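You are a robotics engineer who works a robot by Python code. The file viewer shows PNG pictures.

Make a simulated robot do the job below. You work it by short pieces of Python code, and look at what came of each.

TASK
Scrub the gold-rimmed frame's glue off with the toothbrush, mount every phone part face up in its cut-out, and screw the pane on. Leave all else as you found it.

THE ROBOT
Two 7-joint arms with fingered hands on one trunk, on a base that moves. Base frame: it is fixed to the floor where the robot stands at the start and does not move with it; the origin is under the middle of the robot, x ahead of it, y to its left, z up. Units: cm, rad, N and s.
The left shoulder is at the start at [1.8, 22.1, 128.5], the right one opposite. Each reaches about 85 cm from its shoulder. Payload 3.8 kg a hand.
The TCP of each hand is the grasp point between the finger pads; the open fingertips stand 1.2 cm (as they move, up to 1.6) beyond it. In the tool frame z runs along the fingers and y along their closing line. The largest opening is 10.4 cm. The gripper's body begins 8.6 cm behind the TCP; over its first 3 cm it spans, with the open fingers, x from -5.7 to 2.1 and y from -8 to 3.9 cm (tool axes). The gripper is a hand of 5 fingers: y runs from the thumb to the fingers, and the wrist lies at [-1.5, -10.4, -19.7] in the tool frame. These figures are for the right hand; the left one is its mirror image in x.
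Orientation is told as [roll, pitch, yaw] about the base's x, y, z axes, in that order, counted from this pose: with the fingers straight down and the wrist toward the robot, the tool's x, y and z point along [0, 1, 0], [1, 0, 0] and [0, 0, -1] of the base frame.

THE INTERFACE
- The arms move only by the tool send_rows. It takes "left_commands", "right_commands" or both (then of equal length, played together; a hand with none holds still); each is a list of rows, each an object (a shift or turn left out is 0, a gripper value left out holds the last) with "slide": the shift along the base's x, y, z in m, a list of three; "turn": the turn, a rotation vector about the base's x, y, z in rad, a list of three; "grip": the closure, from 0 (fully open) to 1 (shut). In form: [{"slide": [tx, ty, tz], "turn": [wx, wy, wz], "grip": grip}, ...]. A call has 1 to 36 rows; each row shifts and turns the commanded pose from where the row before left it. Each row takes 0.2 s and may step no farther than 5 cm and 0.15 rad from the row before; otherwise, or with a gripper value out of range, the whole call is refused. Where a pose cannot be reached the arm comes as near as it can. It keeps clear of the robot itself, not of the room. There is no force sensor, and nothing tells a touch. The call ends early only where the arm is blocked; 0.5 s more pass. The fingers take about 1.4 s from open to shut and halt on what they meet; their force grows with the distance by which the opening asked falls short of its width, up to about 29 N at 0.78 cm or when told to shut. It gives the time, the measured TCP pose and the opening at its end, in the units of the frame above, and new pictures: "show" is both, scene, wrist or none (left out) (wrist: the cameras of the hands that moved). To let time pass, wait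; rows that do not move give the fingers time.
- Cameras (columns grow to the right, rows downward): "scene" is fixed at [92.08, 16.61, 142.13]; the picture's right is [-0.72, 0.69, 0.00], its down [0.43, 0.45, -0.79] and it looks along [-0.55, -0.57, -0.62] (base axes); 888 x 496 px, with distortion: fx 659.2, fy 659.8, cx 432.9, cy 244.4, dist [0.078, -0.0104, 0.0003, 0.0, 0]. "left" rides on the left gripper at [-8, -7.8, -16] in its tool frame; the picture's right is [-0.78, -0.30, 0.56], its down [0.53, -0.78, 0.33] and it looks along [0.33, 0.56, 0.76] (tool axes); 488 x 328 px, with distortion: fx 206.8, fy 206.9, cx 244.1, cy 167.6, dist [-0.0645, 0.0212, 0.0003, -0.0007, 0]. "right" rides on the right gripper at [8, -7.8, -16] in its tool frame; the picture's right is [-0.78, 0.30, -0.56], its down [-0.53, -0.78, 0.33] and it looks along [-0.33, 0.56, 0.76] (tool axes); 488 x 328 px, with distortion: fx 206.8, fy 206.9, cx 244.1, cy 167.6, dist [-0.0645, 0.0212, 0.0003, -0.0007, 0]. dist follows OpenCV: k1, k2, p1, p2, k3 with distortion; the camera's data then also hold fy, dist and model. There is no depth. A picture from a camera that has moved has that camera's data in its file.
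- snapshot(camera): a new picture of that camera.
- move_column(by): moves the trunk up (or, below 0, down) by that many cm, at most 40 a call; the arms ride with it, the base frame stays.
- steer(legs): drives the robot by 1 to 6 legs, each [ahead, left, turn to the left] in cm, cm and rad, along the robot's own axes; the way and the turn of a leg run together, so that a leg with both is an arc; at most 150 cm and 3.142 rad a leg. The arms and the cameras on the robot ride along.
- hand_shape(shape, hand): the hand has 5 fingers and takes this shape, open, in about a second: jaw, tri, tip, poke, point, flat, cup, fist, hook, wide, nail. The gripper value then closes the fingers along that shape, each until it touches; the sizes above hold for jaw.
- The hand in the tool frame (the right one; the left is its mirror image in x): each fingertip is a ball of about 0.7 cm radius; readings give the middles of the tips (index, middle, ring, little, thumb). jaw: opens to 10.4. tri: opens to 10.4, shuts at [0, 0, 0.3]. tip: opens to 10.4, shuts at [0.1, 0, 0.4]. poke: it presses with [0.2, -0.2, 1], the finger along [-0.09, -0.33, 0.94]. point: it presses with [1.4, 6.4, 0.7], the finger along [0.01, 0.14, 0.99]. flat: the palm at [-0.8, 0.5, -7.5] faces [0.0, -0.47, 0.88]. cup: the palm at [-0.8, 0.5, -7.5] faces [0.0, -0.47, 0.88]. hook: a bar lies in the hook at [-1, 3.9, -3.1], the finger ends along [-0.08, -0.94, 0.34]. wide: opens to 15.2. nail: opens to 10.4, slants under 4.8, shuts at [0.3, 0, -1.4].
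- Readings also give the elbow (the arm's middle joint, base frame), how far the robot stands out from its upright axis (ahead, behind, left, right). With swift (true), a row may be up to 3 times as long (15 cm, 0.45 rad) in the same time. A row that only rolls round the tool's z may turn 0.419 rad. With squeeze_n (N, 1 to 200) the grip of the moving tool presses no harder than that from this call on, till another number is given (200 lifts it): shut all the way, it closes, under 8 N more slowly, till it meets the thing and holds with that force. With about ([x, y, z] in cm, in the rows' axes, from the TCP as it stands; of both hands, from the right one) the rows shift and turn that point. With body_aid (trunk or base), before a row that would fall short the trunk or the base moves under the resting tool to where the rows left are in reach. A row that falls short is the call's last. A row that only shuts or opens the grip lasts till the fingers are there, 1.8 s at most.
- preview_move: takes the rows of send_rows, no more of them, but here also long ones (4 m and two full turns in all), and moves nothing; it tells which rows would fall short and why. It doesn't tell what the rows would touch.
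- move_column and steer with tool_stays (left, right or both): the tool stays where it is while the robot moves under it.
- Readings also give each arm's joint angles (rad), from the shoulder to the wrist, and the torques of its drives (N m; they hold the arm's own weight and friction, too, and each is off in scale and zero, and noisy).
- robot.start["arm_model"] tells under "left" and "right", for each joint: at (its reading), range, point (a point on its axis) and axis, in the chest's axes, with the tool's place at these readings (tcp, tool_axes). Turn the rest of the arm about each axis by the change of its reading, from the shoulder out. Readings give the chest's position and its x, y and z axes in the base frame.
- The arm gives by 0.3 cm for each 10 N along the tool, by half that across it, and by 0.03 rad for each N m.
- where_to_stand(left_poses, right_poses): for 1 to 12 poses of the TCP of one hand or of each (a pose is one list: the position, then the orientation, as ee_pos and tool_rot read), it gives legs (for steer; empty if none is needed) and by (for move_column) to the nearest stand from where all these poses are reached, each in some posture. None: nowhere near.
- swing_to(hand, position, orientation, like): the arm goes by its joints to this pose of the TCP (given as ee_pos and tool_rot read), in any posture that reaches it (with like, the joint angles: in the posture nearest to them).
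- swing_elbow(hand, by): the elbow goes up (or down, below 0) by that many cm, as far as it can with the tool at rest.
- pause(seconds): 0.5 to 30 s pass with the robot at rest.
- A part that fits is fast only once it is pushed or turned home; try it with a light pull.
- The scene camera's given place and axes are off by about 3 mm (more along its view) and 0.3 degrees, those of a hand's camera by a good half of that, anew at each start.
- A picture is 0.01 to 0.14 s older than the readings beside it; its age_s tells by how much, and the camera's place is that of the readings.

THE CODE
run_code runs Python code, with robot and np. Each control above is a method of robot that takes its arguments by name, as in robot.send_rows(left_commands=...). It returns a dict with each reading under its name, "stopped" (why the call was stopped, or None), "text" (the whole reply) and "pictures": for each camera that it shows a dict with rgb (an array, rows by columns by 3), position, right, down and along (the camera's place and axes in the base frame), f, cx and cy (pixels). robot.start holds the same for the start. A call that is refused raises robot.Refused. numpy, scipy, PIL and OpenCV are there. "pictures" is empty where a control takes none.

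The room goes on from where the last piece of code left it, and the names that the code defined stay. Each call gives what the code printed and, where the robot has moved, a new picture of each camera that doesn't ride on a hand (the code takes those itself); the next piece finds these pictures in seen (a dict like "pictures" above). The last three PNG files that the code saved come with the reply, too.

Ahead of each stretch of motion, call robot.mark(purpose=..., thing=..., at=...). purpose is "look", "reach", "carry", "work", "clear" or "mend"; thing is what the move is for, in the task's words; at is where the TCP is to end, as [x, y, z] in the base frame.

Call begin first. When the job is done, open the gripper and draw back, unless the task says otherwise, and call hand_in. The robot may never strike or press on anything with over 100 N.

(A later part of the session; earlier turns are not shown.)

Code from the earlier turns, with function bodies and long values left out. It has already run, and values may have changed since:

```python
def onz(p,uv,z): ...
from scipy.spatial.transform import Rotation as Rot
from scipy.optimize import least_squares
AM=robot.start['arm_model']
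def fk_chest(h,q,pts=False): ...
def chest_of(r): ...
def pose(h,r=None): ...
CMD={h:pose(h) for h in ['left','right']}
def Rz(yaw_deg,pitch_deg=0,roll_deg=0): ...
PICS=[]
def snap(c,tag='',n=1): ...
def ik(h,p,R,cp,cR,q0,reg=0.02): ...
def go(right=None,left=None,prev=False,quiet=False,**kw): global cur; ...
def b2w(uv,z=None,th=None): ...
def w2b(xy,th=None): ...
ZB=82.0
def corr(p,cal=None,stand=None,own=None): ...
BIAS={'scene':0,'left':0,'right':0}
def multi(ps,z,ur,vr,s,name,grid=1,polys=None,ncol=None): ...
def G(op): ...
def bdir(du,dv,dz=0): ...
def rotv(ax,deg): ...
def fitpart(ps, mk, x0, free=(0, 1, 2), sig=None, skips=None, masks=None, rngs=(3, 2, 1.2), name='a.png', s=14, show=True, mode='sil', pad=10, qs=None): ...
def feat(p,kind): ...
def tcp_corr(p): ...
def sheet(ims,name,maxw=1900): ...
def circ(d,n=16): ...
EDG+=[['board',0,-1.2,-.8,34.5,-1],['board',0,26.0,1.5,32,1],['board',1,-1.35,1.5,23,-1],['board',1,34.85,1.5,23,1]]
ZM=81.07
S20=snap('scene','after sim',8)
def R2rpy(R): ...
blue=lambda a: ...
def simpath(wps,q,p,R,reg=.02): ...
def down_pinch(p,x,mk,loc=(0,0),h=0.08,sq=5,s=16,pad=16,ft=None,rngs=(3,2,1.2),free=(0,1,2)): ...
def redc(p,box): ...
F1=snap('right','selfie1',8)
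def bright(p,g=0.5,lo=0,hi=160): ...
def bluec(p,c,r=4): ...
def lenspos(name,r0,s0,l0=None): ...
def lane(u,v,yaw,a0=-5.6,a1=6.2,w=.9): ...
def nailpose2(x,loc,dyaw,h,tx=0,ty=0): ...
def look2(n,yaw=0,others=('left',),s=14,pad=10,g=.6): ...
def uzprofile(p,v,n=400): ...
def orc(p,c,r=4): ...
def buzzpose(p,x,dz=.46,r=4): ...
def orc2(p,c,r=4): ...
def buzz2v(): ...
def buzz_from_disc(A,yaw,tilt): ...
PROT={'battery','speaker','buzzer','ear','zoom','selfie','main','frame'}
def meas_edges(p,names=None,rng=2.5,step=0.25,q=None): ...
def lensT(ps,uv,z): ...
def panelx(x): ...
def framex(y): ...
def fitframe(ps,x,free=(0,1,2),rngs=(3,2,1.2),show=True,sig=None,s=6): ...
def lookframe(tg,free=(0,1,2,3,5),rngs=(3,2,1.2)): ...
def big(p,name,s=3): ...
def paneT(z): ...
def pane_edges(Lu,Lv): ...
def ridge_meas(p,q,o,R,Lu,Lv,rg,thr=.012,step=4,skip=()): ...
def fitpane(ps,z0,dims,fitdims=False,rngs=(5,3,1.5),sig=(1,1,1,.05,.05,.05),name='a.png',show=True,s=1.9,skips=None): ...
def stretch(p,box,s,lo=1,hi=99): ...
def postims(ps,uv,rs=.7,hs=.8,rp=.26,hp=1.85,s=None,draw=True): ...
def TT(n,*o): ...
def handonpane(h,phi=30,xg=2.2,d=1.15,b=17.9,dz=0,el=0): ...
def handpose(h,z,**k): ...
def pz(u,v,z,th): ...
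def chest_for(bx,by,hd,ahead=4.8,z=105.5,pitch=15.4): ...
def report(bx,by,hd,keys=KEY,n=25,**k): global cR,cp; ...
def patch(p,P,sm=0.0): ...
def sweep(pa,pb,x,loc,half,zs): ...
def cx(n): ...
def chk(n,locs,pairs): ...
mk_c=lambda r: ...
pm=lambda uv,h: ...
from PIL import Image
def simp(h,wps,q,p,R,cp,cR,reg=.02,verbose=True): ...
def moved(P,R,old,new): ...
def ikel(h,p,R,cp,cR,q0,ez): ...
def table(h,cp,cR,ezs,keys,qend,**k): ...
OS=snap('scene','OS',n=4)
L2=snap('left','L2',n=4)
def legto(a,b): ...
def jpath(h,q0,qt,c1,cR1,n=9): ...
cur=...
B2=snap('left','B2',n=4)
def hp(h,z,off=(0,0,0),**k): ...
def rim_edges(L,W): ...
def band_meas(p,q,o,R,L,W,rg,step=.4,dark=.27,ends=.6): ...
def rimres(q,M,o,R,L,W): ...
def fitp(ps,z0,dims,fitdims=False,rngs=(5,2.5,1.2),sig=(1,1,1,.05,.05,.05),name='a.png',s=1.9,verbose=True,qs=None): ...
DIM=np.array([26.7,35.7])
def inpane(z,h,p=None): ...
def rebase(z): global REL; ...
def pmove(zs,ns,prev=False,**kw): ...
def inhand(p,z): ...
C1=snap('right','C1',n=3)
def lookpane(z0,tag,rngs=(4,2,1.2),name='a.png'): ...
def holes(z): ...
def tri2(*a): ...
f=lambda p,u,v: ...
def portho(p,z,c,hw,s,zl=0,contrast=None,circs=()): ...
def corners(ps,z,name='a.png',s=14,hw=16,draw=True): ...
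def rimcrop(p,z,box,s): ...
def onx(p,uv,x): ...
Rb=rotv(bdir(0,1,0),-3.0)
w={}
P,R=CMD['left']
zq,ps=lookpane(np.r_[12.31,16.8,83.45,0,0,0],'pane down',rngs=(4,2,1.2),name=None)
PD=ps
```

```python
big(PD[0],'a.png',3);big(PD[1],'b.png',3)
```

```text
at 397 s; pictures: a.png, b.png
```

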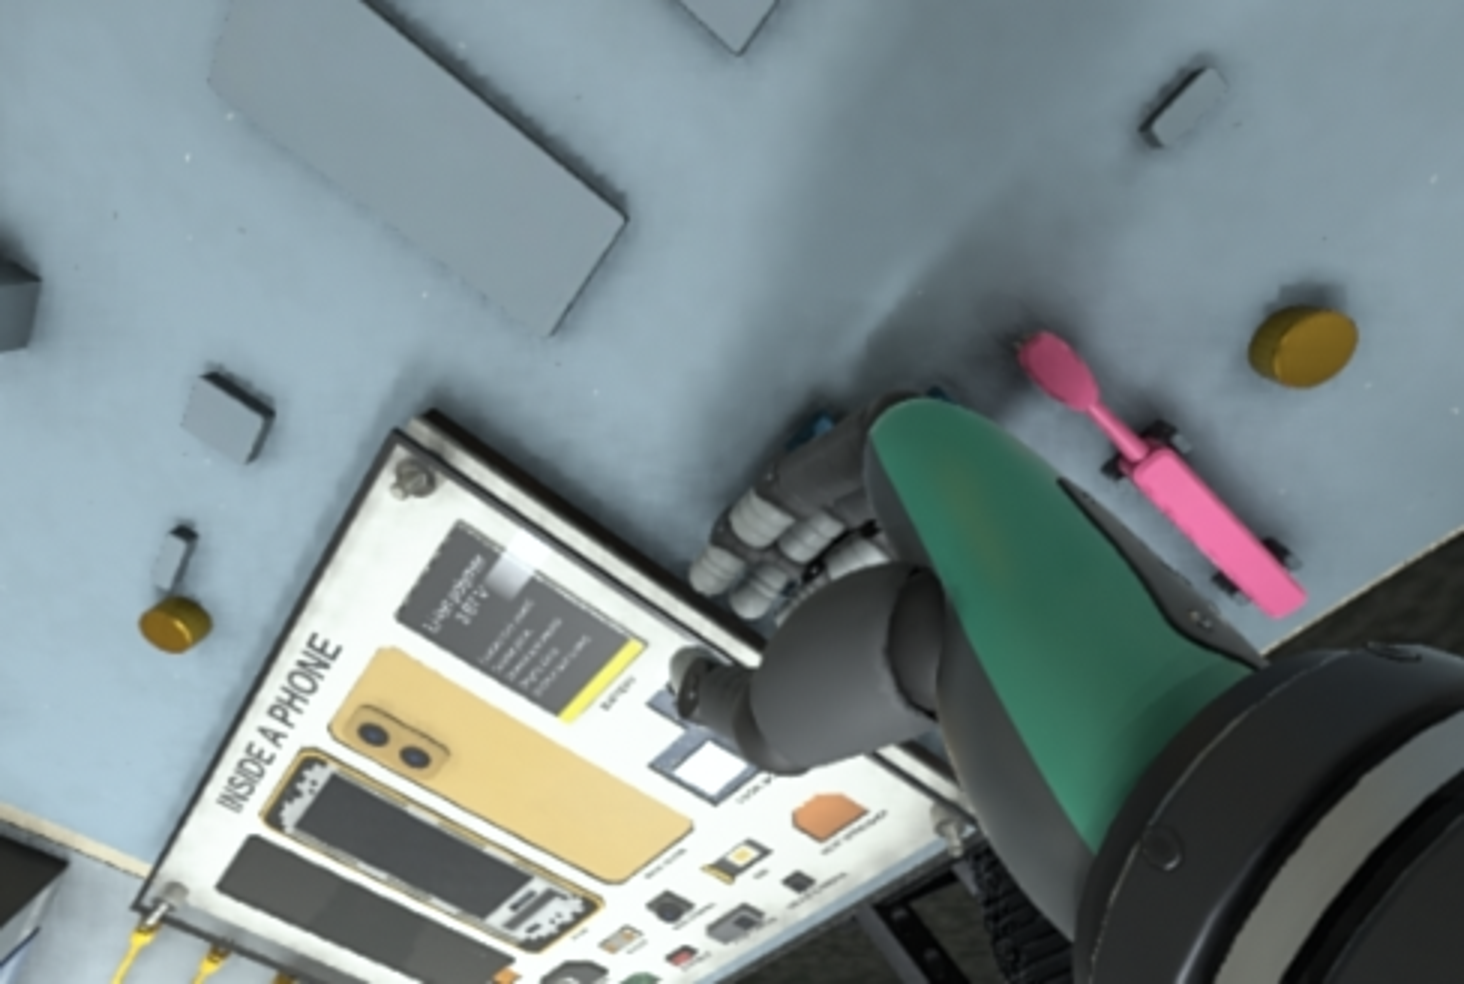

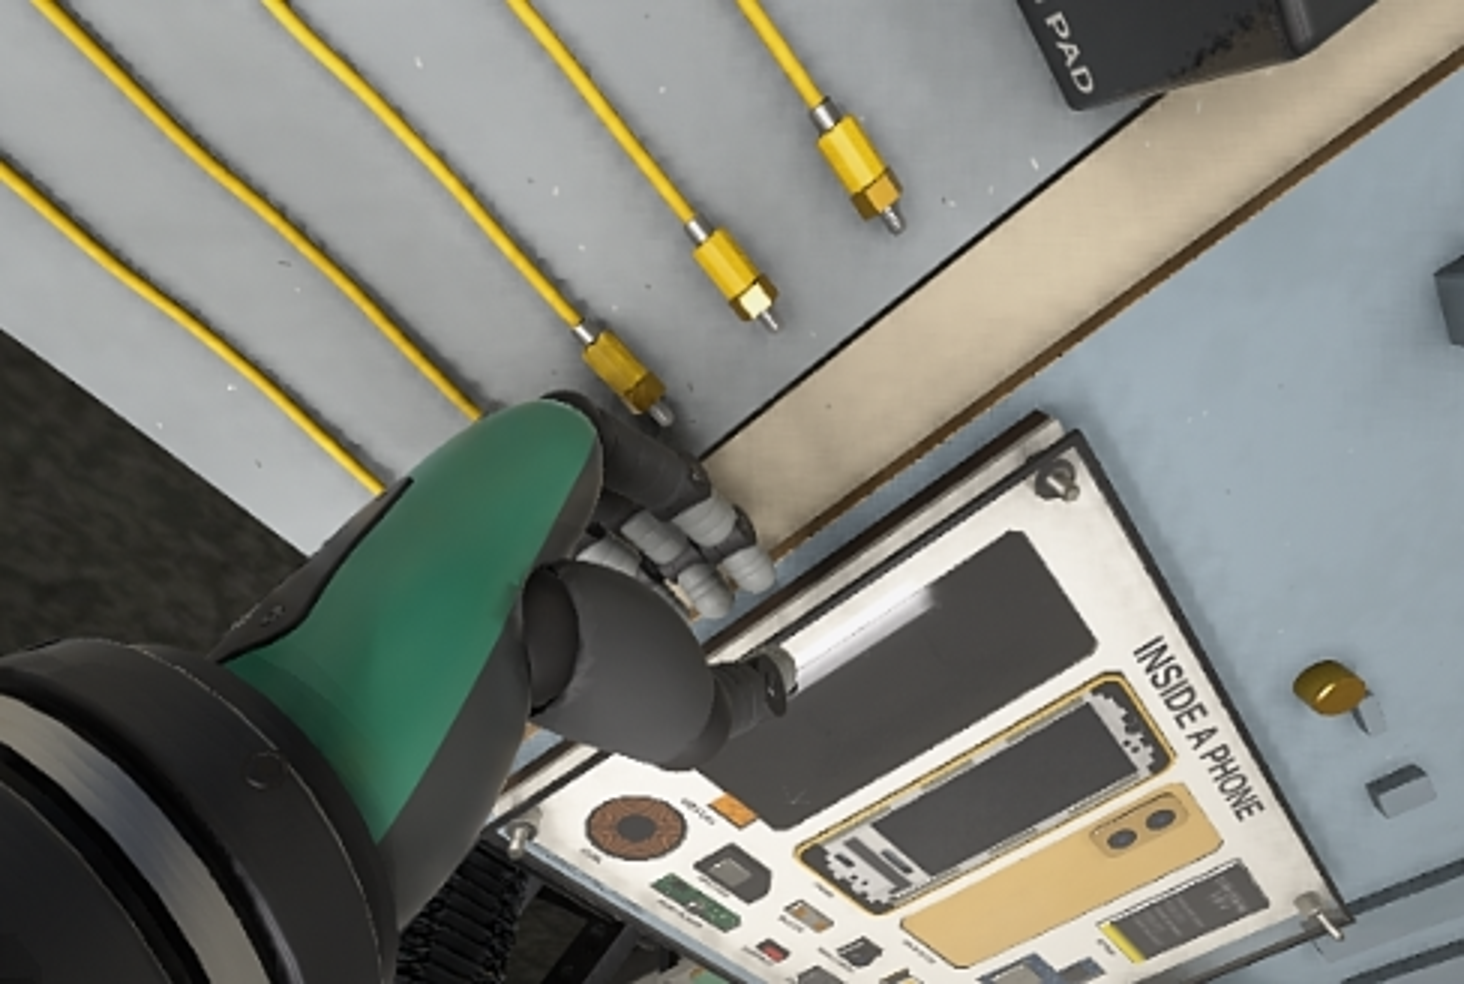

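```python
print(len(EDG),sorted(set(e[0] for e in EDG)),PROT)
ZPANE=np.array([12.31,16.8,83.43,0,0,0.])
def loc2(p,rngs=(3,1.5),sig=(.12,.003),verbose=True,userim=True):
    ax=np.array([e[1] for e in EDG]);sg=np.array([e[5] for e in EDG]);E0=np.array([e[2] for e in EDG]);isb=np.array([e[0]=='board' for e in EDG]);o,R=paneT(ZPANE)
    for rg in rngs:
        E=meas_edges(p,[],rng=rg);E=E[~isb[E[:,0].astype(int)]];k=E[:,0].astype(int)
        M=band_meas(p,corr(p),o,R,*DIM,rg) if userim else np.zeros((0,9))
        if len(E)+len(M)<10: print('few edges');return
        def res(w):
            q=corr(p,own=w);r1=np.zeros(0)
            if len(E): b=w2b(onz(q,E[:,1:3],ZB)).reshape(-1,2);r1=(b[np.arange(len(k)),ax[k]]-E0[k])*sg[k]*E[:,3]-BIAS[p['cam']]
            return r1,rimres(q,M,o,R,*DIM)
        so=least_squares(lambda w:np.r_[np.arcsinh(np.concatenate(res(w))/.3),w/([sig[0]]*3+[sig[1]]*3)],p.get('own',np.zeros(6)),x_scale=[.1]*3+[.002]*3,loss='soft_l1');p['own']=so.x
    a,b=res(so.x)
    if verbose: print('loc',p['cam'],len(E),len(M),'res %.2f %.2f'%(np.median(np.abs(a)) if len(a) else 0,np.median(np.abs(b)) if len(b) else 0),np.round(so.x[:3],2),np.round(np.degrees(so.x[3:]),2))
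for p in PD: p.pop('own',None)
loc2(PD[0],userim=False);loc2(PD[1],userim=False);PD[2]['own']=OS['own'].copy()
zq=fitp(PD,ZPANE,DIM,name=None,sig=(1,1,1,.001,.001,.05));holes(zq)
ZPANE=np.r_[zq[:3],0,0,zq[5]]
for p in PD[:2]: loc2(p)
mk_n=lambda d:circ(d,20)
NUT={}
for n,uv,pics in (('A',(6.6,-20.05),[PD[0],PD[2],C1,PICS[233]]),('D',(30.3,14.6),[PD[0],PD[1],L2,B2])):
    NUT[n]=fitpart([feat(p,'rb') for p in pics],mk_n,[*uv,0,ZM,0,0,1.0,2.2],free=(0,1,6,7),sig={6:.3},name='a.png' if n=='A' else 'b.png')
```

```text
69 ['battery', 'board', 'buzzer', 'coil', 'display', 'ear', 'frame', 'glass', 'heat', 'logic', 'main', 'port', 'selfie', 'sim', 'speaker', 'zoom'] {'ear', 'zoom', 'battery', 'buzzer', 'main', 'speaker', 'frame', 'selfie'}
loc right 241 0 res 0.08 0.00 [0.11 0.27 0.13] [-0.07 -0.01  0.17]
loc left 249 0 res 0.07 0.00 [-0.07  0.07  0.07] [ 0.05 -0.04  0.01]
pane [12.375 16.753 83.451] deg [ 0.05 -0.09 -0.06] [26.7 35.7]
   right pane down [(83, -0.03), (36, 0.51), (12, -0.06), (0, None)] mad 0.08
   left pane down [(84, 0.15), (10, 0.14), (34, -0.19), (3, 0.08)] mad 0.16
   scene pane down [(1, -0.09), (4, -0.03), (0, None), (56, -0.38)] mad 0.37
   FR hole-post [ 0.05 -0.03] underside z 83.27
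   BR hole-post [ 0.05 -0.06] underside z 83.31
   FL hole-post [ 0.08 -0.03] underside z 83.30
   BL hole-post [ 0.08 -0.06] underside z 83.34
loc right 244 130 res 0.09 0.07 [0.12 0.25 0.11] [-0.02  0.08  0.2 ]
loc left 248 131 res 0.09 0.04 [-0.08  0.1   0.07] [ 0.   -0.05  0.06]
fit [  6.62  -20.002   0.     81.07    0.      0.      1.148   2.119] res [(28, 0.08), (0, None), (2, 0.24), (10, 0.13)]
fit [30.154 14.532  0.    81.07   0.     0.     1.194  2.018] res [(21, 0.05), (33, 0.08), (28, 0.11), (7, 0.41)]
at 397 s; pictures: a.png, b.png
```

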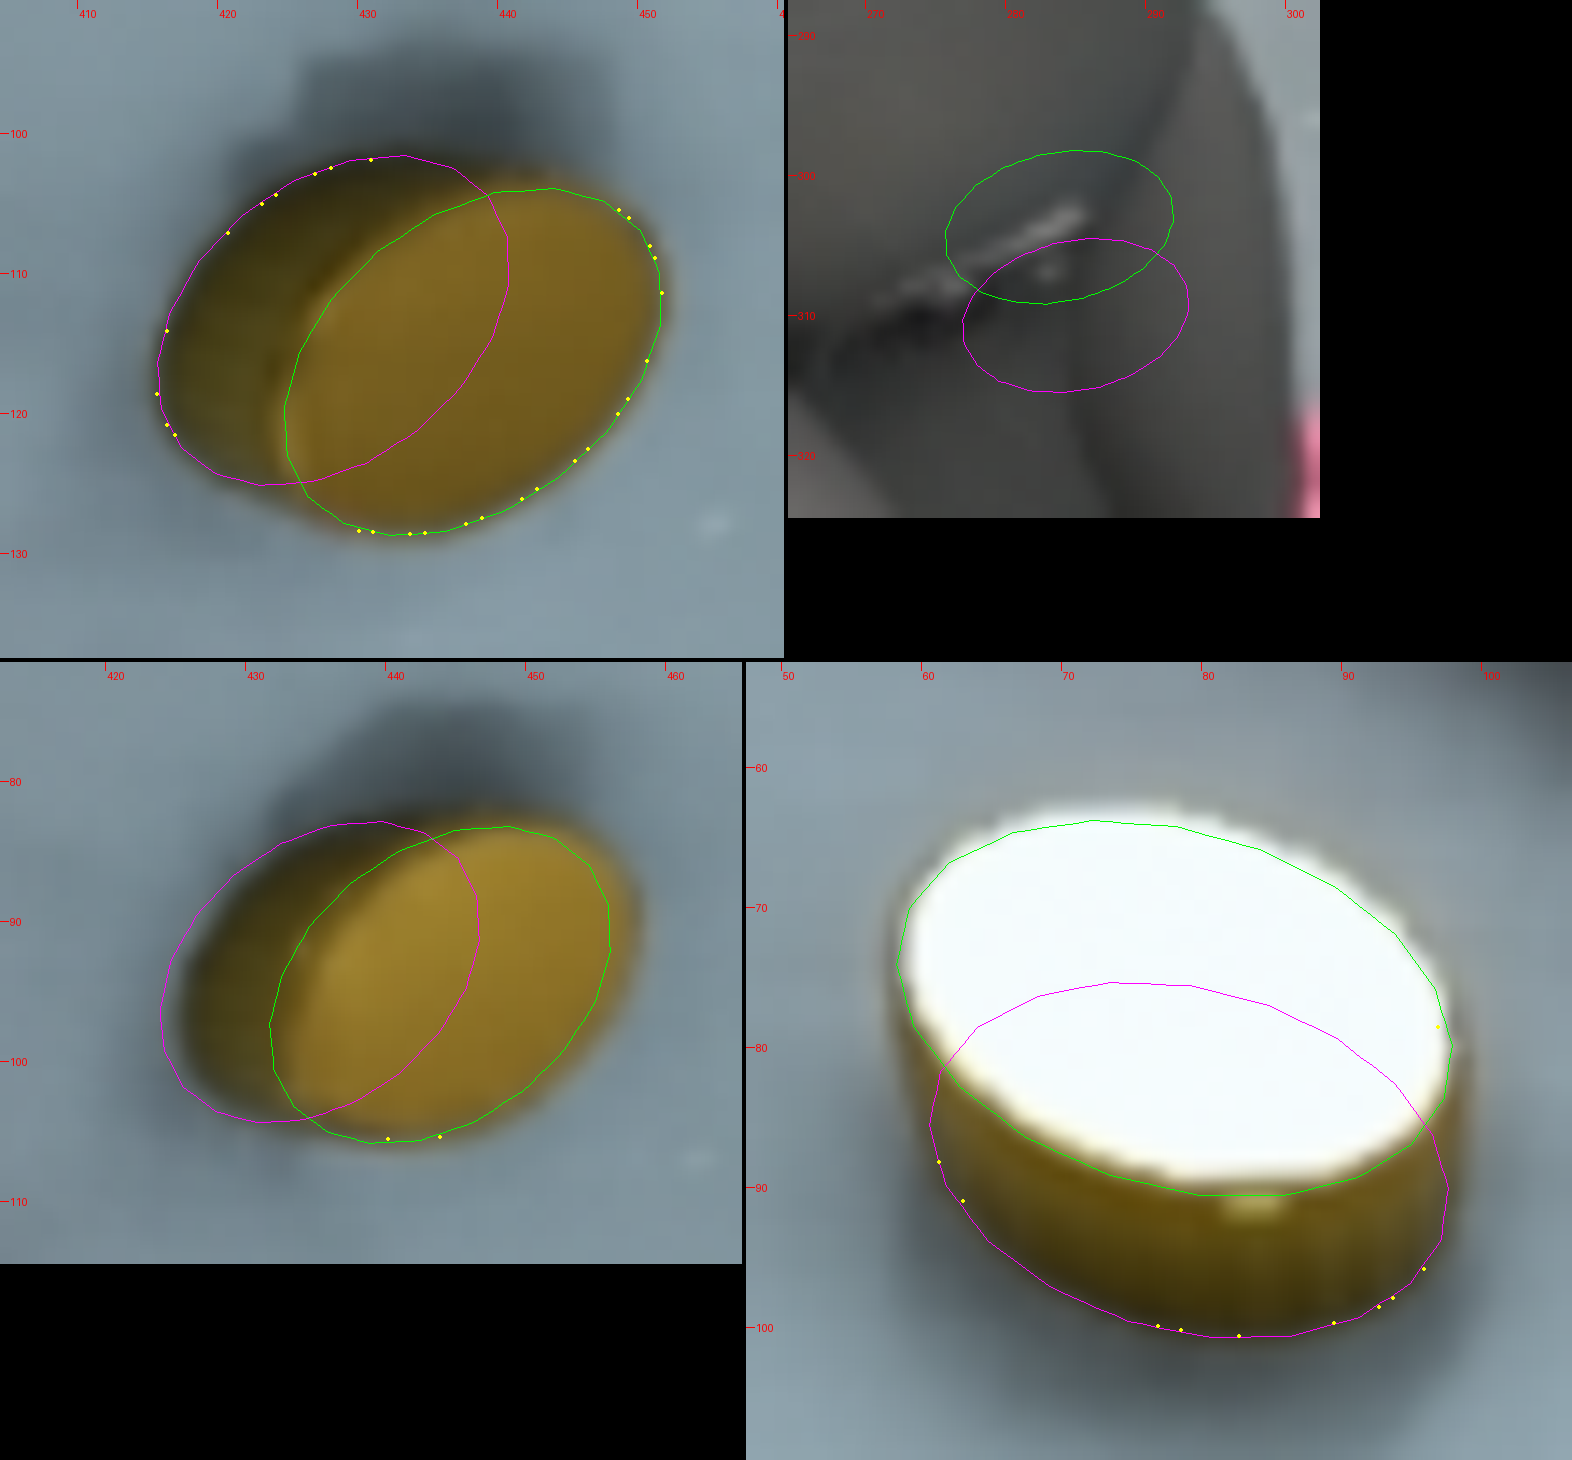

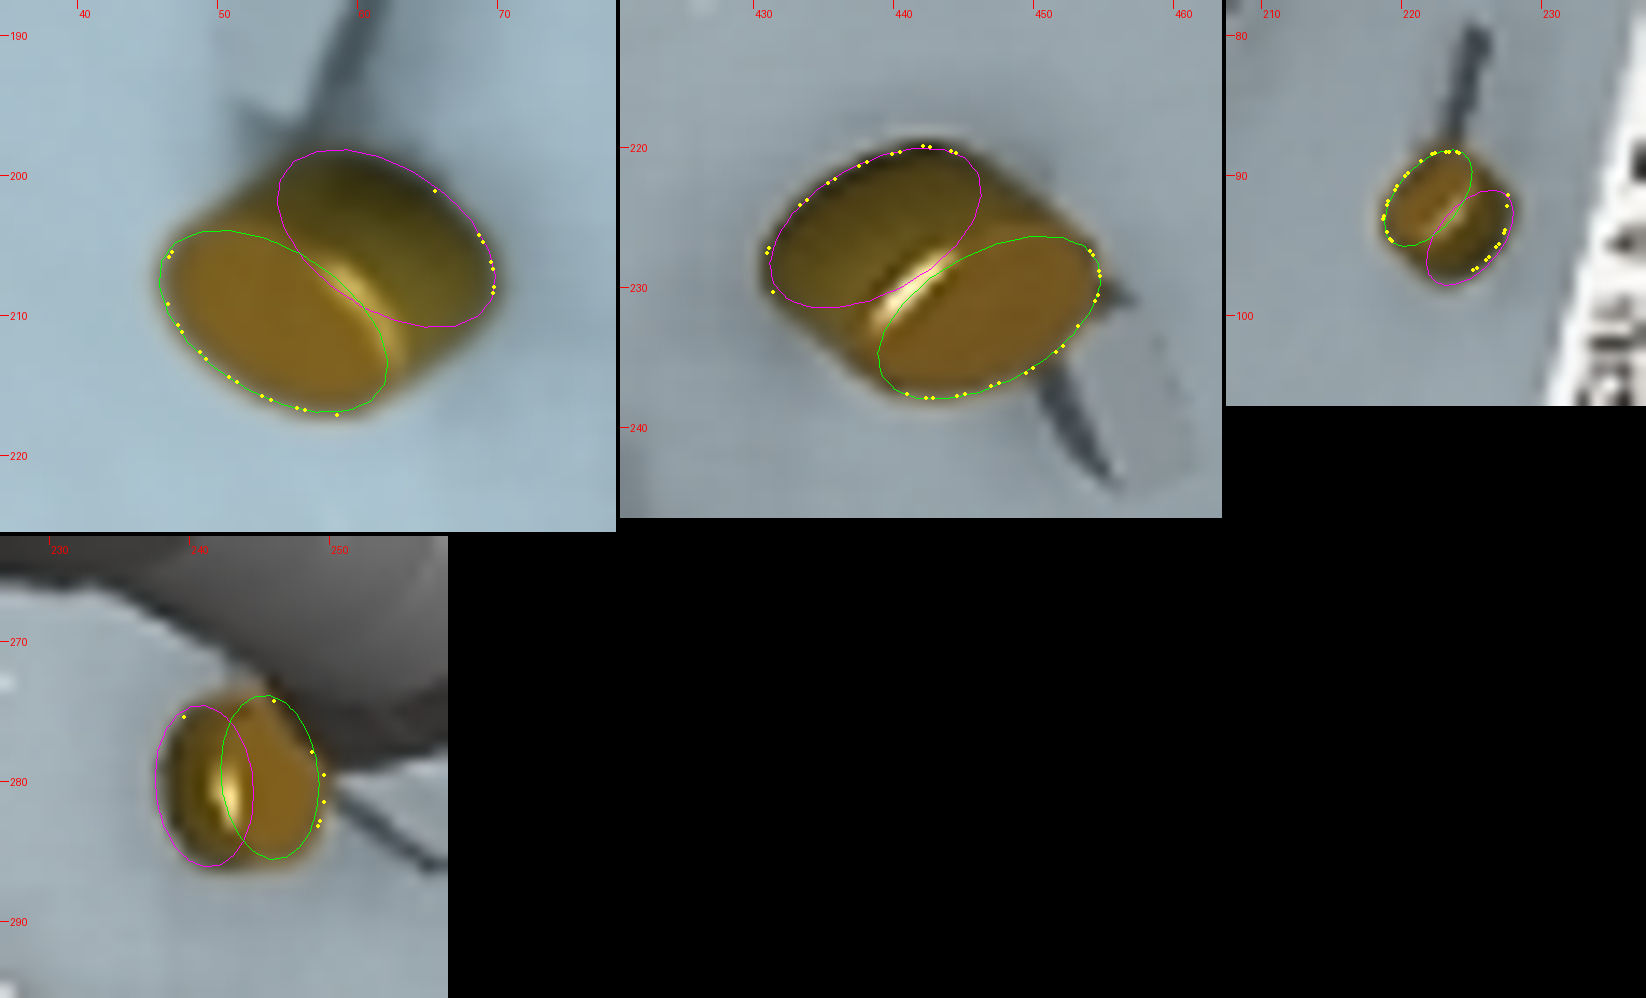

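```python
c1,cR1=chest_of(cur)
def yawrange(h,uv,z,y0,q0):
    P=b2w(uv,z);q,e=ik(h,P,Rz(y0),c1,cR1,np.array(q0,float));q,e=ik(h,P,Rz(y0),c1,cR1,q);lo,hi=np.array(AM[h]['range']).T;out=[]
    for d in (1,-1):
        qq=q.copy();y=y0;rec=[]
        while abs(y-y0)<330:
            q2,e=ik(h,P,Rz(y+d*10),c1,cR1,qq)
            if e>.05 or np.minimum(q2-lo,hi-q2).min()<.06: break
            qq=q2;y+=d*10;J=fk_chest(h,qq,True)[2];rec.append((y,np.round(qq,2).tolist(),np.round(c1+cR1@J[3]).tolist()))
        out.append(rec)
    print(h,uv,'yaw',out[1][-1][0],'to',out[0][-1][0]);
    for r in out[1][::-1][::6]+out[0][::-1][::6][::-1]: print('    ',r)
for h,uv in (('right',(0,0)),('right',(24.6,0)),('right',(0,33.6)),('left',(24.6,33.6)),('left',(0,33.6))):
    yawrange(h,uv,85,40 if h=='right' else -40,[1.8,1.1,-1.5,1.9,1.8,-1.1,.3])
```

```text
Traceback (most recent call last):
  File "code311", line 14, in <module>
    yawrange(h,uv,85,40 if h=='right' else -40,[1.8,1.1,-1.5,1.9,1.8,-1.1,.3])
    ~~~~~~~~^^^^^^^^^^^^^^^^^^^^^^^^^^^^^^^^^^^^^^^^^^^^^^^^^^^^^^^^^^^^^^^^^^
  File "code311", line 11, in yawrange
    print(h,uv,'yaw',out[1][-1][0],'to',out[0][-1][0]);
                     ~~~~~~^^^^
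IndexError: list index out of range
at 397 s; pictures: none, as the robot has not moved
```

```python
def yawtab(h,uv,z,ezs=(98,106,114)):
    P=b2w(uv,z);lo,hi=np.array(AM[h]['range']).T;s=1 if h=='right' else -1
    sh=c1+cR1@np.array([4,-22.1*s,0])
    for ez in ezs:
        ok=[];rec={}
        for d in (1,-1):
            q=np.array([1.8,1.1,-1.5,1.9,1.8,-1.1,.9])
            for y in range(0,d*271,d*15):
                q,e=ikel(h,P,Rz(s*y),c1,cR1,q,ez);m=np.minimum(q-lo,hi-q)
                if e>.3 or m.min()<.03: rec[y]='x%d'%(m.argmin()+1) if e<=.3 else 'far'; 
                else: rec[y]='%.1f/%.1f'%(q[5],q[6])
                if e>3: break
        print(h,uv,'ez',ez,' '.join('%d:%s'%(s*y,rec[y]) for y in sorted(rec)))
for h,uv in (('right',(0,0)),('right',(24.6,0)),('right',(0,33.6))):
    yawtab(h,uv,85)
```

```text
right (0, 0) ez 98 -270:x7 -255:x7 -240:x7 -225:x7 -210:x7 -195:x7 -180:x7 -165:x7 -150:x7 -135:x7 -120:x7 -105:x6 -90:x6 -75:x6 -60:x6 -45:x6 -30:x4 -15:x4 0:x4 15:x4 30:x4 45:x4 60:x4 75:-1.2/-0.5 90:-1.3/-0.7 105:-1.4/-1.0 120:-1.5/-1.2 135:-1.7/-1.4 150:-1.8/-1.5 165:-1.9/-1.7 180:x6 195:x6 210:x6 225:x6 240:x6 255:x6 270:x6
right (0, 0) ez 106 -270:x7 -255:x7 -240:x7 -225:x7 -210:x7 -195:x7 -180:x7 -165:x7 -150:x7 -135:x7 -120:x7 -105:x7 -90:x6 -75:x6 -60:x6 -45:x4 -30:x4 -15:x4 0:x4 15:x4 30:x4 45:x3 60:x3 75:-1.0/-0.5 90:-1.1/-0.9 105:-1.2/-1.1 120:-1.3/-1.3 135:-1.5/-1.5 150:-1.6/-1.7 165:-1.7/-1.8 180:-1.8/-2.0 195:-1.9/-2.2 210:x6 225:x6 240:x6 255:x6 270:x6
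right (0, 0) ez 114 -270:x3 -255:x3 -240:x3 -225:x3 -210:x3 -195:x3 -180:x3 -165:x3 -150:x3 -135:x3 -120:x3 -105:x3 -90:x3 -75:x3 -60:x3 -45:x1 -30:x1 -15:x3 0:x3 15:x3 30:x3 45:x3 60:x3 75:x3 90:x3 105:x3 120:x3 135:x3 150:x3 165:x3 180:x3 195:x3 210:x3 225:x3 240:x3 255:x3 270:x3
right (24.6, 0) ez 98 -270:x7 -255:x7 -240:x7 -225:x7 -210:far -195:far -180:far -165:far -150:far -135:x6 -120:x6 -105:x6 -90:x6 -75:x6 -60:x6 -45:-1.9/1.6 -30:-1.7/1.4 -15:-1.5/1.1 0:-1.4/0.9 15:-1.2/0.5 30:-1.2/0.2 45:-1.2/-0.2 60:-1.2/-0.5 75:-1.4/-0.8 90:-1.5/-1.1 105:-1.8/-1.4 120:x6 135:x6 150:far 165:far 180:far 195:far 210:far 225:x7 240:x7 255:x7 270:x7
right (24.6, 0) ez 106 -270:x7 -255:x7 -240:x7 -225:x7 -210:far -195:far -180:far -165:far -150:x6 -135:x6 -120:x6 -105:x6 -90:x6 -75:-1.9/2.2 -60:-1.8/2.0 -45:-1.7/1.8 -30:-1.5/1.5 -15:-1.3/1.3 0:-1.1/1.0 15:-1.0/0.7 30:-0.9/0.3 45:-0.9/-0.2 60:-1.0/-0.6 75:-1.1/-1.0 90:-1.3/-1.3 105:-1.5/-1.5 120:-1.7/-1.8 135:-1.9/-2.1 150:far 165:far 180:far 195:far 210:x3 225:x3 240:x3 255:x3 270:x7
right (24.6, 0) ez 114 -270:x7 -255:x7 -240:x7 -225:far -210:far -195:far -180:far -165:far -150:far -135:far -120:x3 -105:-1.7/2.5 -90:-1.7/2.4 -75:-1.6/2.2 -60:-1.5/2.1 -45:-1.4/1.9 -30:-1.2/1.7 -15:-1.1/1.4 0:-0.9/1.1 15:-0.7/0.7 30:-0.6/0.2 45:-0.6/-0.4 60:-0.7/-0.9 75:-0.9/-1.2 90:x5 105:x5 120:x5 135:far 150:far 165:far 180:far 195:far 210:far 225:far 240:x7 255:x7 270:x7
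right (0, 33.6) ez 98 -270:x7 -255:x7 -240:x7 -225:x7 -210:x7 -195:x7 -180:x7 -165:x7 -150:x7 -135:x7 -120:x6 -105:x6 -90:x6 -75:x6 -60:x6 -45:x6 -30:x6 -15:x6 0:-2.0/1.7 15:-1.8/1.5 30:-1.6/1.3 45:-1.4/1.0 60:-1.3/0.7 75:-1.2/0.3 90:-1.1/-0.0 105:-1.2/-0.4 120:-1.3/-0.7 135:-1.5/-1.0 150:-1.6/-1.3 165:-1.8/-1.5 180:x6 195:x6 210:x6 225:x6 240:x6 255:x6 270:x6
right (0, 33.6) ez 106 -270:x7 -255:x7 -240:x7 -225:x7 -210:x7 -195:x7 -180:x7 -165:x7 -150:x7 -135:x7 -120:x7 -105:x7 -90:x6 -75:x6 -60:x6 -45:x6 -30:x6 -15:-1.9/2.1 0:-1.7/1.9 15:-1.6/1.7 30:-1.4/1.4 45:-1.2/1.1 60:-1.0/0.8 75:-0.9/0.4 90:-0.9/-0.0 105:-0.9/-0.4 120:-1.0/-0.8 135:-1.2/-1.1 150:-1.4/-1.4 165:-1.6/-1.6 180:-1.7/-1.9 195:x2 210:x2 225:x2 240:x2 255:x2 270:x7
right (0, 33.6) ez 114 -270:x7 -255:x7 -240:x7 -225:x7 -210:x7 -195:x7 -180:x7 -165:x7 -150:x5 -135:x2 -120:x2 -105:x2 -90:x2 -75:x2 -60:x2 -45:x2 -30:-1.7/2.4 -15:-1.6/2.2 0:-1.5/2.0 15:-1.3/1.8 30:-1.2/1.5 45:-1.0/1.3 60:-0.8/0.9 75:-0.6/0.4 90:-0.6/-0.1 105:-0.7/-0.6 120:-0.8/-1.1 135:-1.0/-1.4 150:-1.2/-1.7 165:x5 180:x5 195:x5 210:x5 225:x2 240:x2 255:x2 270:x7
at 397 s; pictures: none, as the robot has not moved
```

```python
print(robot.start['chest position'],robot.start['chest axes'],robot.start['trunk travel left (down, up)'],cur['trunk travel left (down, up)'],cur['chest position'])
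def chestcol(up,bx=20.62,by=-5.01,hd=-.068):
    f=1-up/23.0;x0=robot.start['chest position'][0];p0=np.degrees(-np.arcsin(robot.start['chest axes'][0][2]))
    return chest_for(bx,by,hd,x0+(5.1-x0)*f,104.9+up,p0+(15.7-p0)*f)
def ikfree(h,P,R,cp,cR,q0):
    lo,hi=np.array(AM[h]['range']).T;pc=cR.T@(P-cp);Rc=cR.T@R
    def f(q):
        a,B=fk_chest(h,q);m=np.minimum(q-lo,hi-q)
        return np.r_[a-pc,20*Rot.from_matrix(B@Rc.T).as_rotvec(),.03*(q-q0),.6*np.clip(.3-m,0,None)]
    s=least_squares(f,q0,max_nfev=40);return s.x,np.linalg.norm(s.fun[:6]),np.minimum(s.x-lo,hi-s.x).min()
def yr(h,uv,z,cp,cR,y0=45):
    s=1 if h=='right' else -1;P=b2w(uv,z);q=np.array([1.8,1.1,-1.5,1.9,1.8,-1.1,.3])
    for i in range(3): q,e,m=ikfree(h,P,Rz(s*y0),cp,cR,q)
    if e>.1 or m<.08: return None
    out=[]
    for d in(-1,1):
        qq=q;y=y0
        while abs(y-y0)<300:
            q2,e,m=ikfree(h,P,Rz(s*(y+15*d)),cp,cR,qq)
            if e>.1 or m<.1: break
            qq=q2;y+=15*d
        out.append(s*y)
    return out
for up in (0,6,12,18):
    cp_,cR_=chestcol(up)
    print(up,[(n,yr(h,uv,85,cp_,cR_,90 if n=='NL' else 45)) for n,h,uv in (('NR','right',(0,0)),('FR','right',(24.6,0)),('NL','right',(0,33.6)),('FL','left',(24.6,33.6)))],
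          [(n,yr('right',uv,82.3,cp_,cR_,y)) for n,uv,y in (('A',(6.6,-20),15),('B',(-1,-28.2),15),('C',(29,-31),0))],yr('left',(30.2,14.6),82.3,cp_,cR_))
```

```text
[-2.18, 0.06, 128.55] [[0.9996, 0.0, -0.028], [0.0, 1.0, 0.0001], [0.028, -0.0001, 0.9996]] [-35.6, 10.0] [-13.2, 32.4] [25.8, -5.49, 104.88]
0 [('NR', None), ('FR', [-120, 135]), ('NL', [-15, 180]), ('FL', [120, -135])] [('A', [0, 195]), ('B', [0, 180]), ('C', [-120, 45])] [60, -90]
6 [('NR', None), ('FR', [-120, 120]), ('NL', [-15, 165]), ('FL', [120, -120])] [('A', [-120, 180]), ('B', [-15, 180]), ('C', [-105, 30])] [45, -75]
12 [('NR', [45, 240]), ('FR', [-105, 105]), ('NL', [-15, 165]), ('FL', [105, -105])] [('A', [-120, 180]), ('B', [-120, 180]), ('C', [-90, 15])] [30, -60]
18 [('NR', [-75, 225]), ('FR', [-90, 75]), ('NL', [-30, 150]), ('FL', [90, -90])] [('A', [-120, 180]), ('B', [-135, 165]), ('C', [-60, 0])] None
at 397 s; pictures: none, as the robot has not moved
```

```python
OS2=PICS[[i for i,p in enumerate(PICS) if p['tag']=='hover1' and p['cam']=='scene'][0]]
NUT['C']=fitpart([feat(p,'rb') for p in (OS,F1)],mk_n,[29,-31,0,ZM,0,0,1.17,2.12],free=(0,1),name='a.png',rngs=(5,3,1.5))
NUT['B']=fitpart([feat(p,'rb') for p in (OS2,S20)],mk_n,[-1,-28.2,0,ZM,0,0,1.17,2.12],free=(0,1),name='b.png',rngs=(5,3,1.5))
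YW={'right':-15,'left':27}
HOV={'right':b2w(NUT['C'][:2],ZM+5.2),'left':b2w(NUT['D'][:2],ZM+6.0)}
wr=[dict(p=CMD['right'][0]+bdir(0,-1,3),n=1),dict(p=b2w([22,-17],90),R=rotv([0,0,1],30)@rotv(bdir(1,0,0),-30)@CMD['right'][1],n=6),dict(p=HOV['right'],R=Rz(YW['right']),n=7)]
wl=[dict(p=CMD['left'][0]+bdir(0,1,3),n=1),dict(p=b2w([22,27],91),R=rotv([0,0,1],-25)@rotv(bdir(1,0,0),30)@CMD['left'][1],n=6),dict(p=HOV['left'],R=Rz(YW['left']),n=7)]
for h,w in (('right',wr),('left',wl)):
    print([np.round(np.degrees(R2rpy(x['R']))).tolist() for x in w[1:]]);simp(h,w,np.array(cur[h+'_joint angles']),*pose(h),c1,cR1)
r=go(right=wr,left=wl,prev=True)
```

```text
fit [ 29.03  -31.451   0.     81.07    0.      0.      1.17    2.12 ] res [(19, 0.17), (30, 0.04)]
fit [ -1.014 -28.133   0.     81.07    0.      0.      1.17    2.12 ] res [(15, 0.09), (21, 0.1)]
[[6.0, 30.0, -59.0], [0.0, 0.0, -15.0]]
right [14.5 -4.2] 87.7 [ 1.98  1.28 -1.65  1.93  1.89 -1.28  2.17] e 0.00 margin 0.58 elbow [ 37. -56. 105.] wrist [ 11. -16.] 106
right [ 22. -17.] 90.0 [ 2.11  1.04 -1.69  1.47  1.59 -1.58  1.43] e 0.00 margin 0.42 elbow [ 43. -53. 108.] wrist [ 20. -20.] 112
right [ 29.  -31.5] 86.3 [ 2.01  1.18 -1.73  1.33  1.39 -0.97  0.4 ] e 0.00 margin 0.49 elbow [ 40. -55. 106.] wrist [ 18. -31.] 106
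[[-5.0, 29.0, 55.0], [0.0, 0.0, 27.0]]
left [14.8 37.8] 87.7 [ 1.82  1.3  -1.46  1.88  1.87 -1.36  2.1 ] e 0.00 margin 0.64 elbow [ 44.  43. 104.] wrist [12. 49.] 106
left [22. 27.] 91.0 [ 2.03  0.63 -1.56  1.52  1.56 -1.68  1.96] e 0.00 margin 0.33 elbow [ 57.  29. 108.] wrist [19. 29.] 113
left [30.2 14.5] 87.1 [ 2.04  0.07 -1.78  1.12  1.18 -1.5   1.62] e 0.00 margin 0.35 elbow [ 60.  13. 109.] wrist [20. 10.] 107
preview 14 every row is in reach
left fingertips at the last pose, as now bent (base frame): [[89.3, -10.6, 86.8], [88.5, -9.1, 86.8], [87.9, -7.7, 87.2], [87.3, -6.3, 88.5], [86.1, -11.6, 86.9]]
right fingertips at the last pose, as now bent (base frame): [[85.1, -56.5, 85.9], [84.7, -58.1, 85.9], [84.4, -59.7, 86.3], [84.2, -61.3, 87.5], [81.9, -56.2, 86.0]]
at 397 s; pictures: scene, a.png, b.png
```

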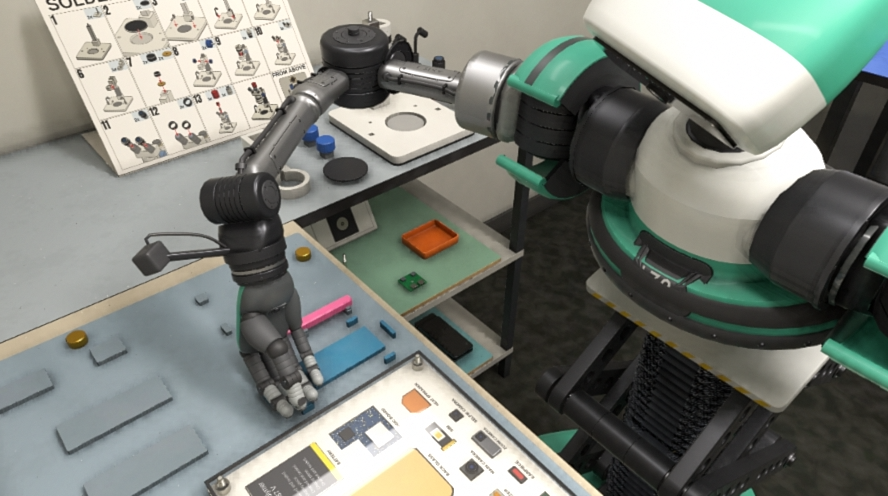

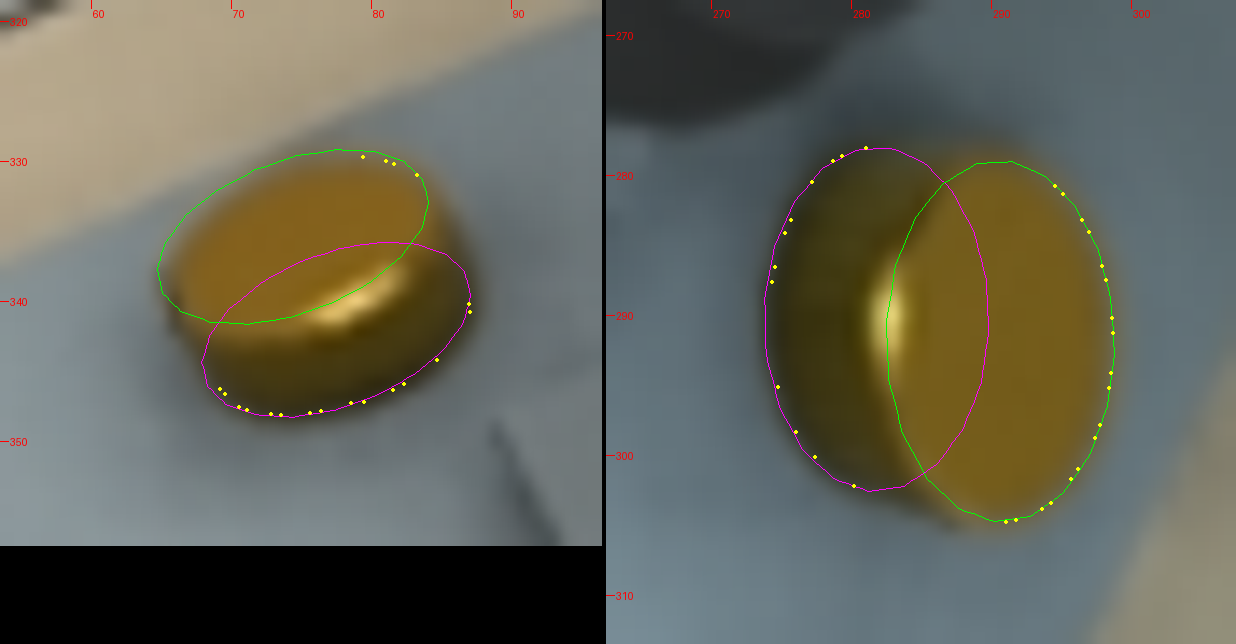

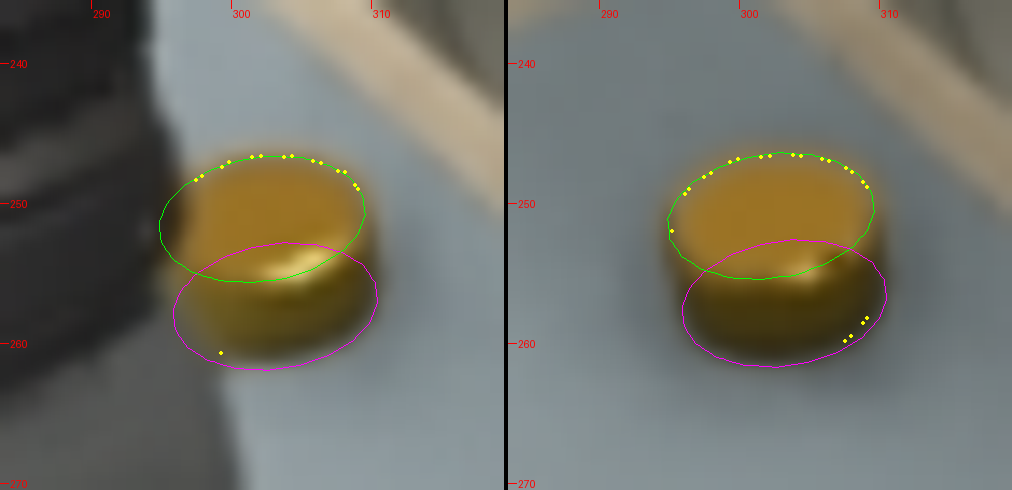

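```python
robot.mark(purpose='reach',thing='cap nuts for the pane',at=list(np.round(b2w(NUT['C'][:2],ZM+1.2),1)))
go(right=wr,left=wl)
cur=robot.hand_shape(shape='tri',hand='right');cur=robot.hand_shape(shape='tri',hand='left')
HOV2={'right':b2w(NUT['C'][:2],ZM+3.6),'left':b2w(NUT['D'][:2],ZM+4.2)}
go(right=[dict(p=HOV2['right'],n=3,g=G(3.7)),dict(g=G(3.7),n=1)],left=[dict(p=HOV2['left'],n=3,g=G(3.7)),dict(g=G(3.7),n=1)])
print(cur['right_fingertips'],cur['left_fingertips'])
E1=snap('right','nutC',n=3);E2=snap('left','nutD',n=3)
sheet([Image.fromarray(p['rgb']).resize((927,623),Image.BICUBIC) for p in (E1,E2)],'a.png')
```

```text
right t 400.7 pos [ 83.28 -56.69  86.33] err [ 0.04 -0.07  0.06] rpy [  0.2   0.  -14.8] open 1.97 elbow [39.91, -54.89, 105.55] q [1.976, 1.178, -1.688, 1.311, 1.391, -0.977, 0.387] chest [25.7, -5.44, 105.14]
left t 400.7 pos [ 87.71 -10.83  87.23] err [ 0.11 -0.    0.16] rpy [-0.1 -0.2 26.9] open 1.71 elbow [59.68, 13.52, 108.83] q [2.033, 0.07, -1.77, 1.119, 1.169, -1.497, 1.613] chest [25.7, -5.44, 105.14]
right t 404.5 pos [ 83.42 -56.51  84.63] err [ 0.18  0.11 -0.04] rpy [  0.2   0.1 -15. ] open 3.7 elbow [39.88, -54.13, 104.92] q [1.943, 1.175, -1.691, 1.311, 1.381, -0.942, 0.401] chest [25.71, -5.48, 105.13]
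left t 404.5 pos [ 87.61 -10.79  85.41] err [0.01 0.04 0.14] rpy [-0.1 -0.1 26.9] open 3.55 elbow [60.0, 13.34, 108.04] q [2.002, 0.072, -1.78, 1.124, 1.147, -1.478, 1.632] chest [25.71, -5.48, 105.13]
[[0.77, 2.57, 0.41], [-0.87, 2.52, 0.39], [-2.5, -0.77, -5.49], [-3.61, -0.75, -6.14], [-0.01, -2.67, 0.3]] [[-0.94, 2.51, 0.36], [0.93, 2.4, 0.35], [2.53, -0.73, -5.54], [3.74, -0.83, -6.12], [0.0, -2.78, 0.29]]
at 405 s; pictures: scene, a.png
```

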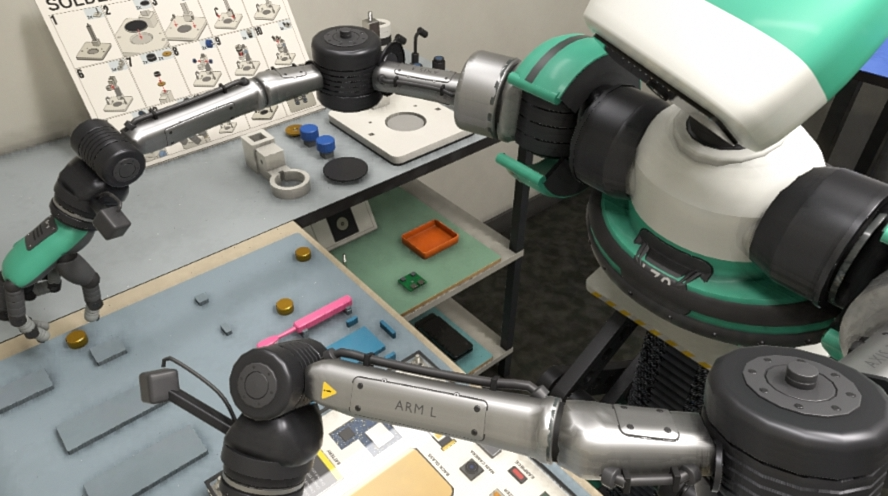

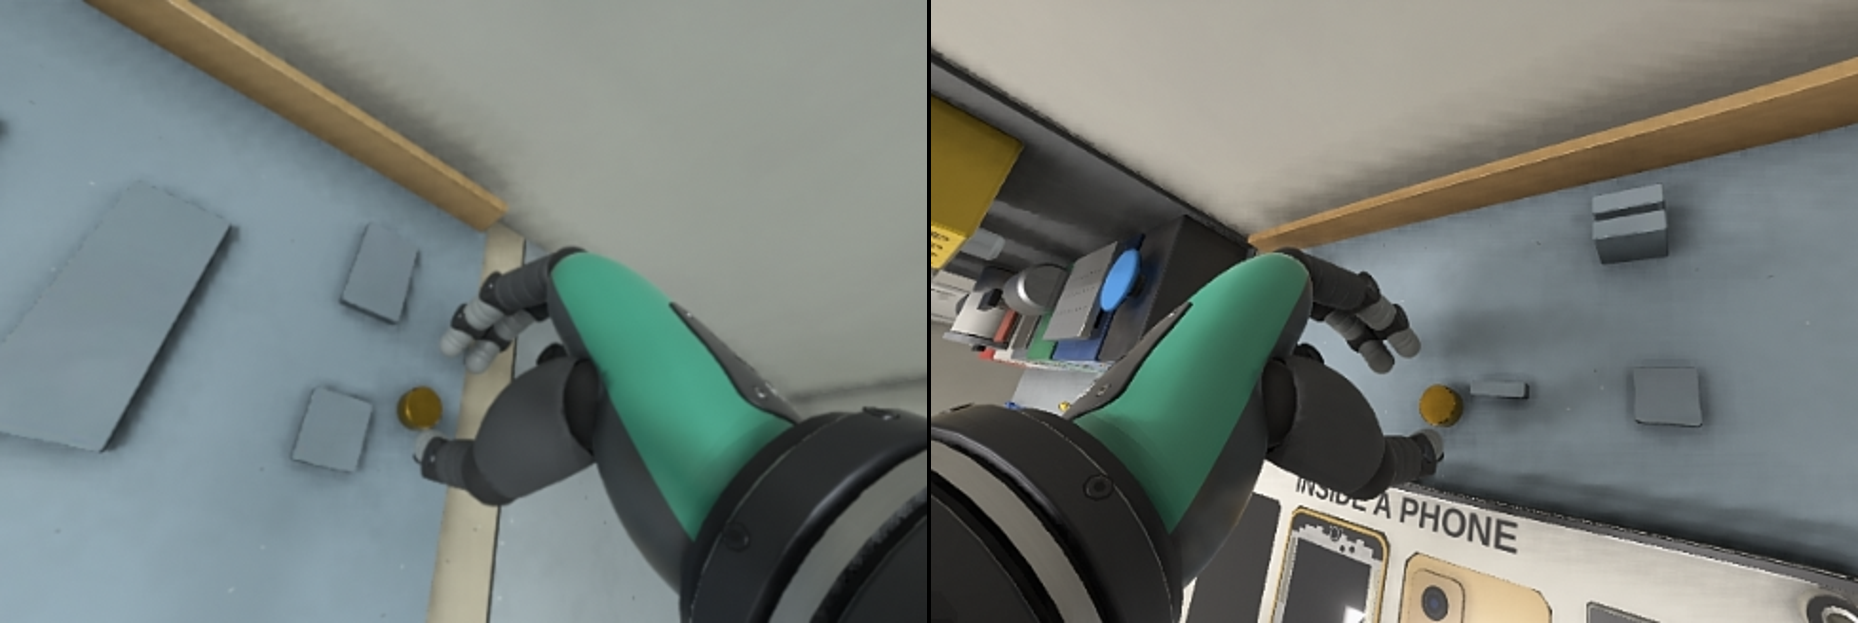

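```python
def nutfit(ps,uv,z=ZM,free=(0,1),name='a.png',rngs=(4,2,1.2),show=True,masks=None,sig=None):
    return fitpart([feat(p,'rb') for p in ps],mk_n,[uv[0],uv[1],0,z,0,0,1.17,2.12],free=free,name=name,rngs=rngs,show=show,masks=masks,sig=sig)
def nutinhand(p,x):
    P,R=tcp_corr(p);c=b2w(x[:2],x[3]);return np.round(R.T@(c-P),2)
xc=nutfit([E1],NUT['C'],name='a.png');print(nutinhand(E1,xc))
x_=nutfit([E1],NUT['C'],free=(0,1,3),show=False);print(nutinhand(E1,x_))
xd=nutfit([E2],NUT['D'],name='b.png');print(nutinhand(E2,xd))
x_=nutfit([E2],NUT['D'],free=(0,1,3),show=False);print(nutinhand(E2,x_))
E2b=dict(E2);loc2(E2b)
multi([E1,F1],81.87,(23,41),(-35,-13),30,'c.png')
```

```text
fit [ 28.975 -31.473   0.     81.07    0.      0.      1.17    2.12 ] res [(21, 0.09)]
[ 0.01 -0.33  3.61]
fit [ 28.976 -31.465   0.     81.084   0.      0.      1.17    2.12 ] res [(17, 0.09)]
[ 0.02 -0.33  3.59]
fit [30.262 14.423  0.    81.07   0.     0.     1.17   2.12 ] res [(34, 0.08)]
[0.03 0.02 4.33]
fit [30.255 14.4    0.    81.108  0.     0.     1.17   2.12 ] res [(29, 0.08)]
[0.02 0.   4.29]
loc left 50 0 res 0.07 0.00 [-0.11  0.14  0.07] [0.04 0.02 0.2 ]
at 405 s; pictures: a.png, b.png, c.png
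```

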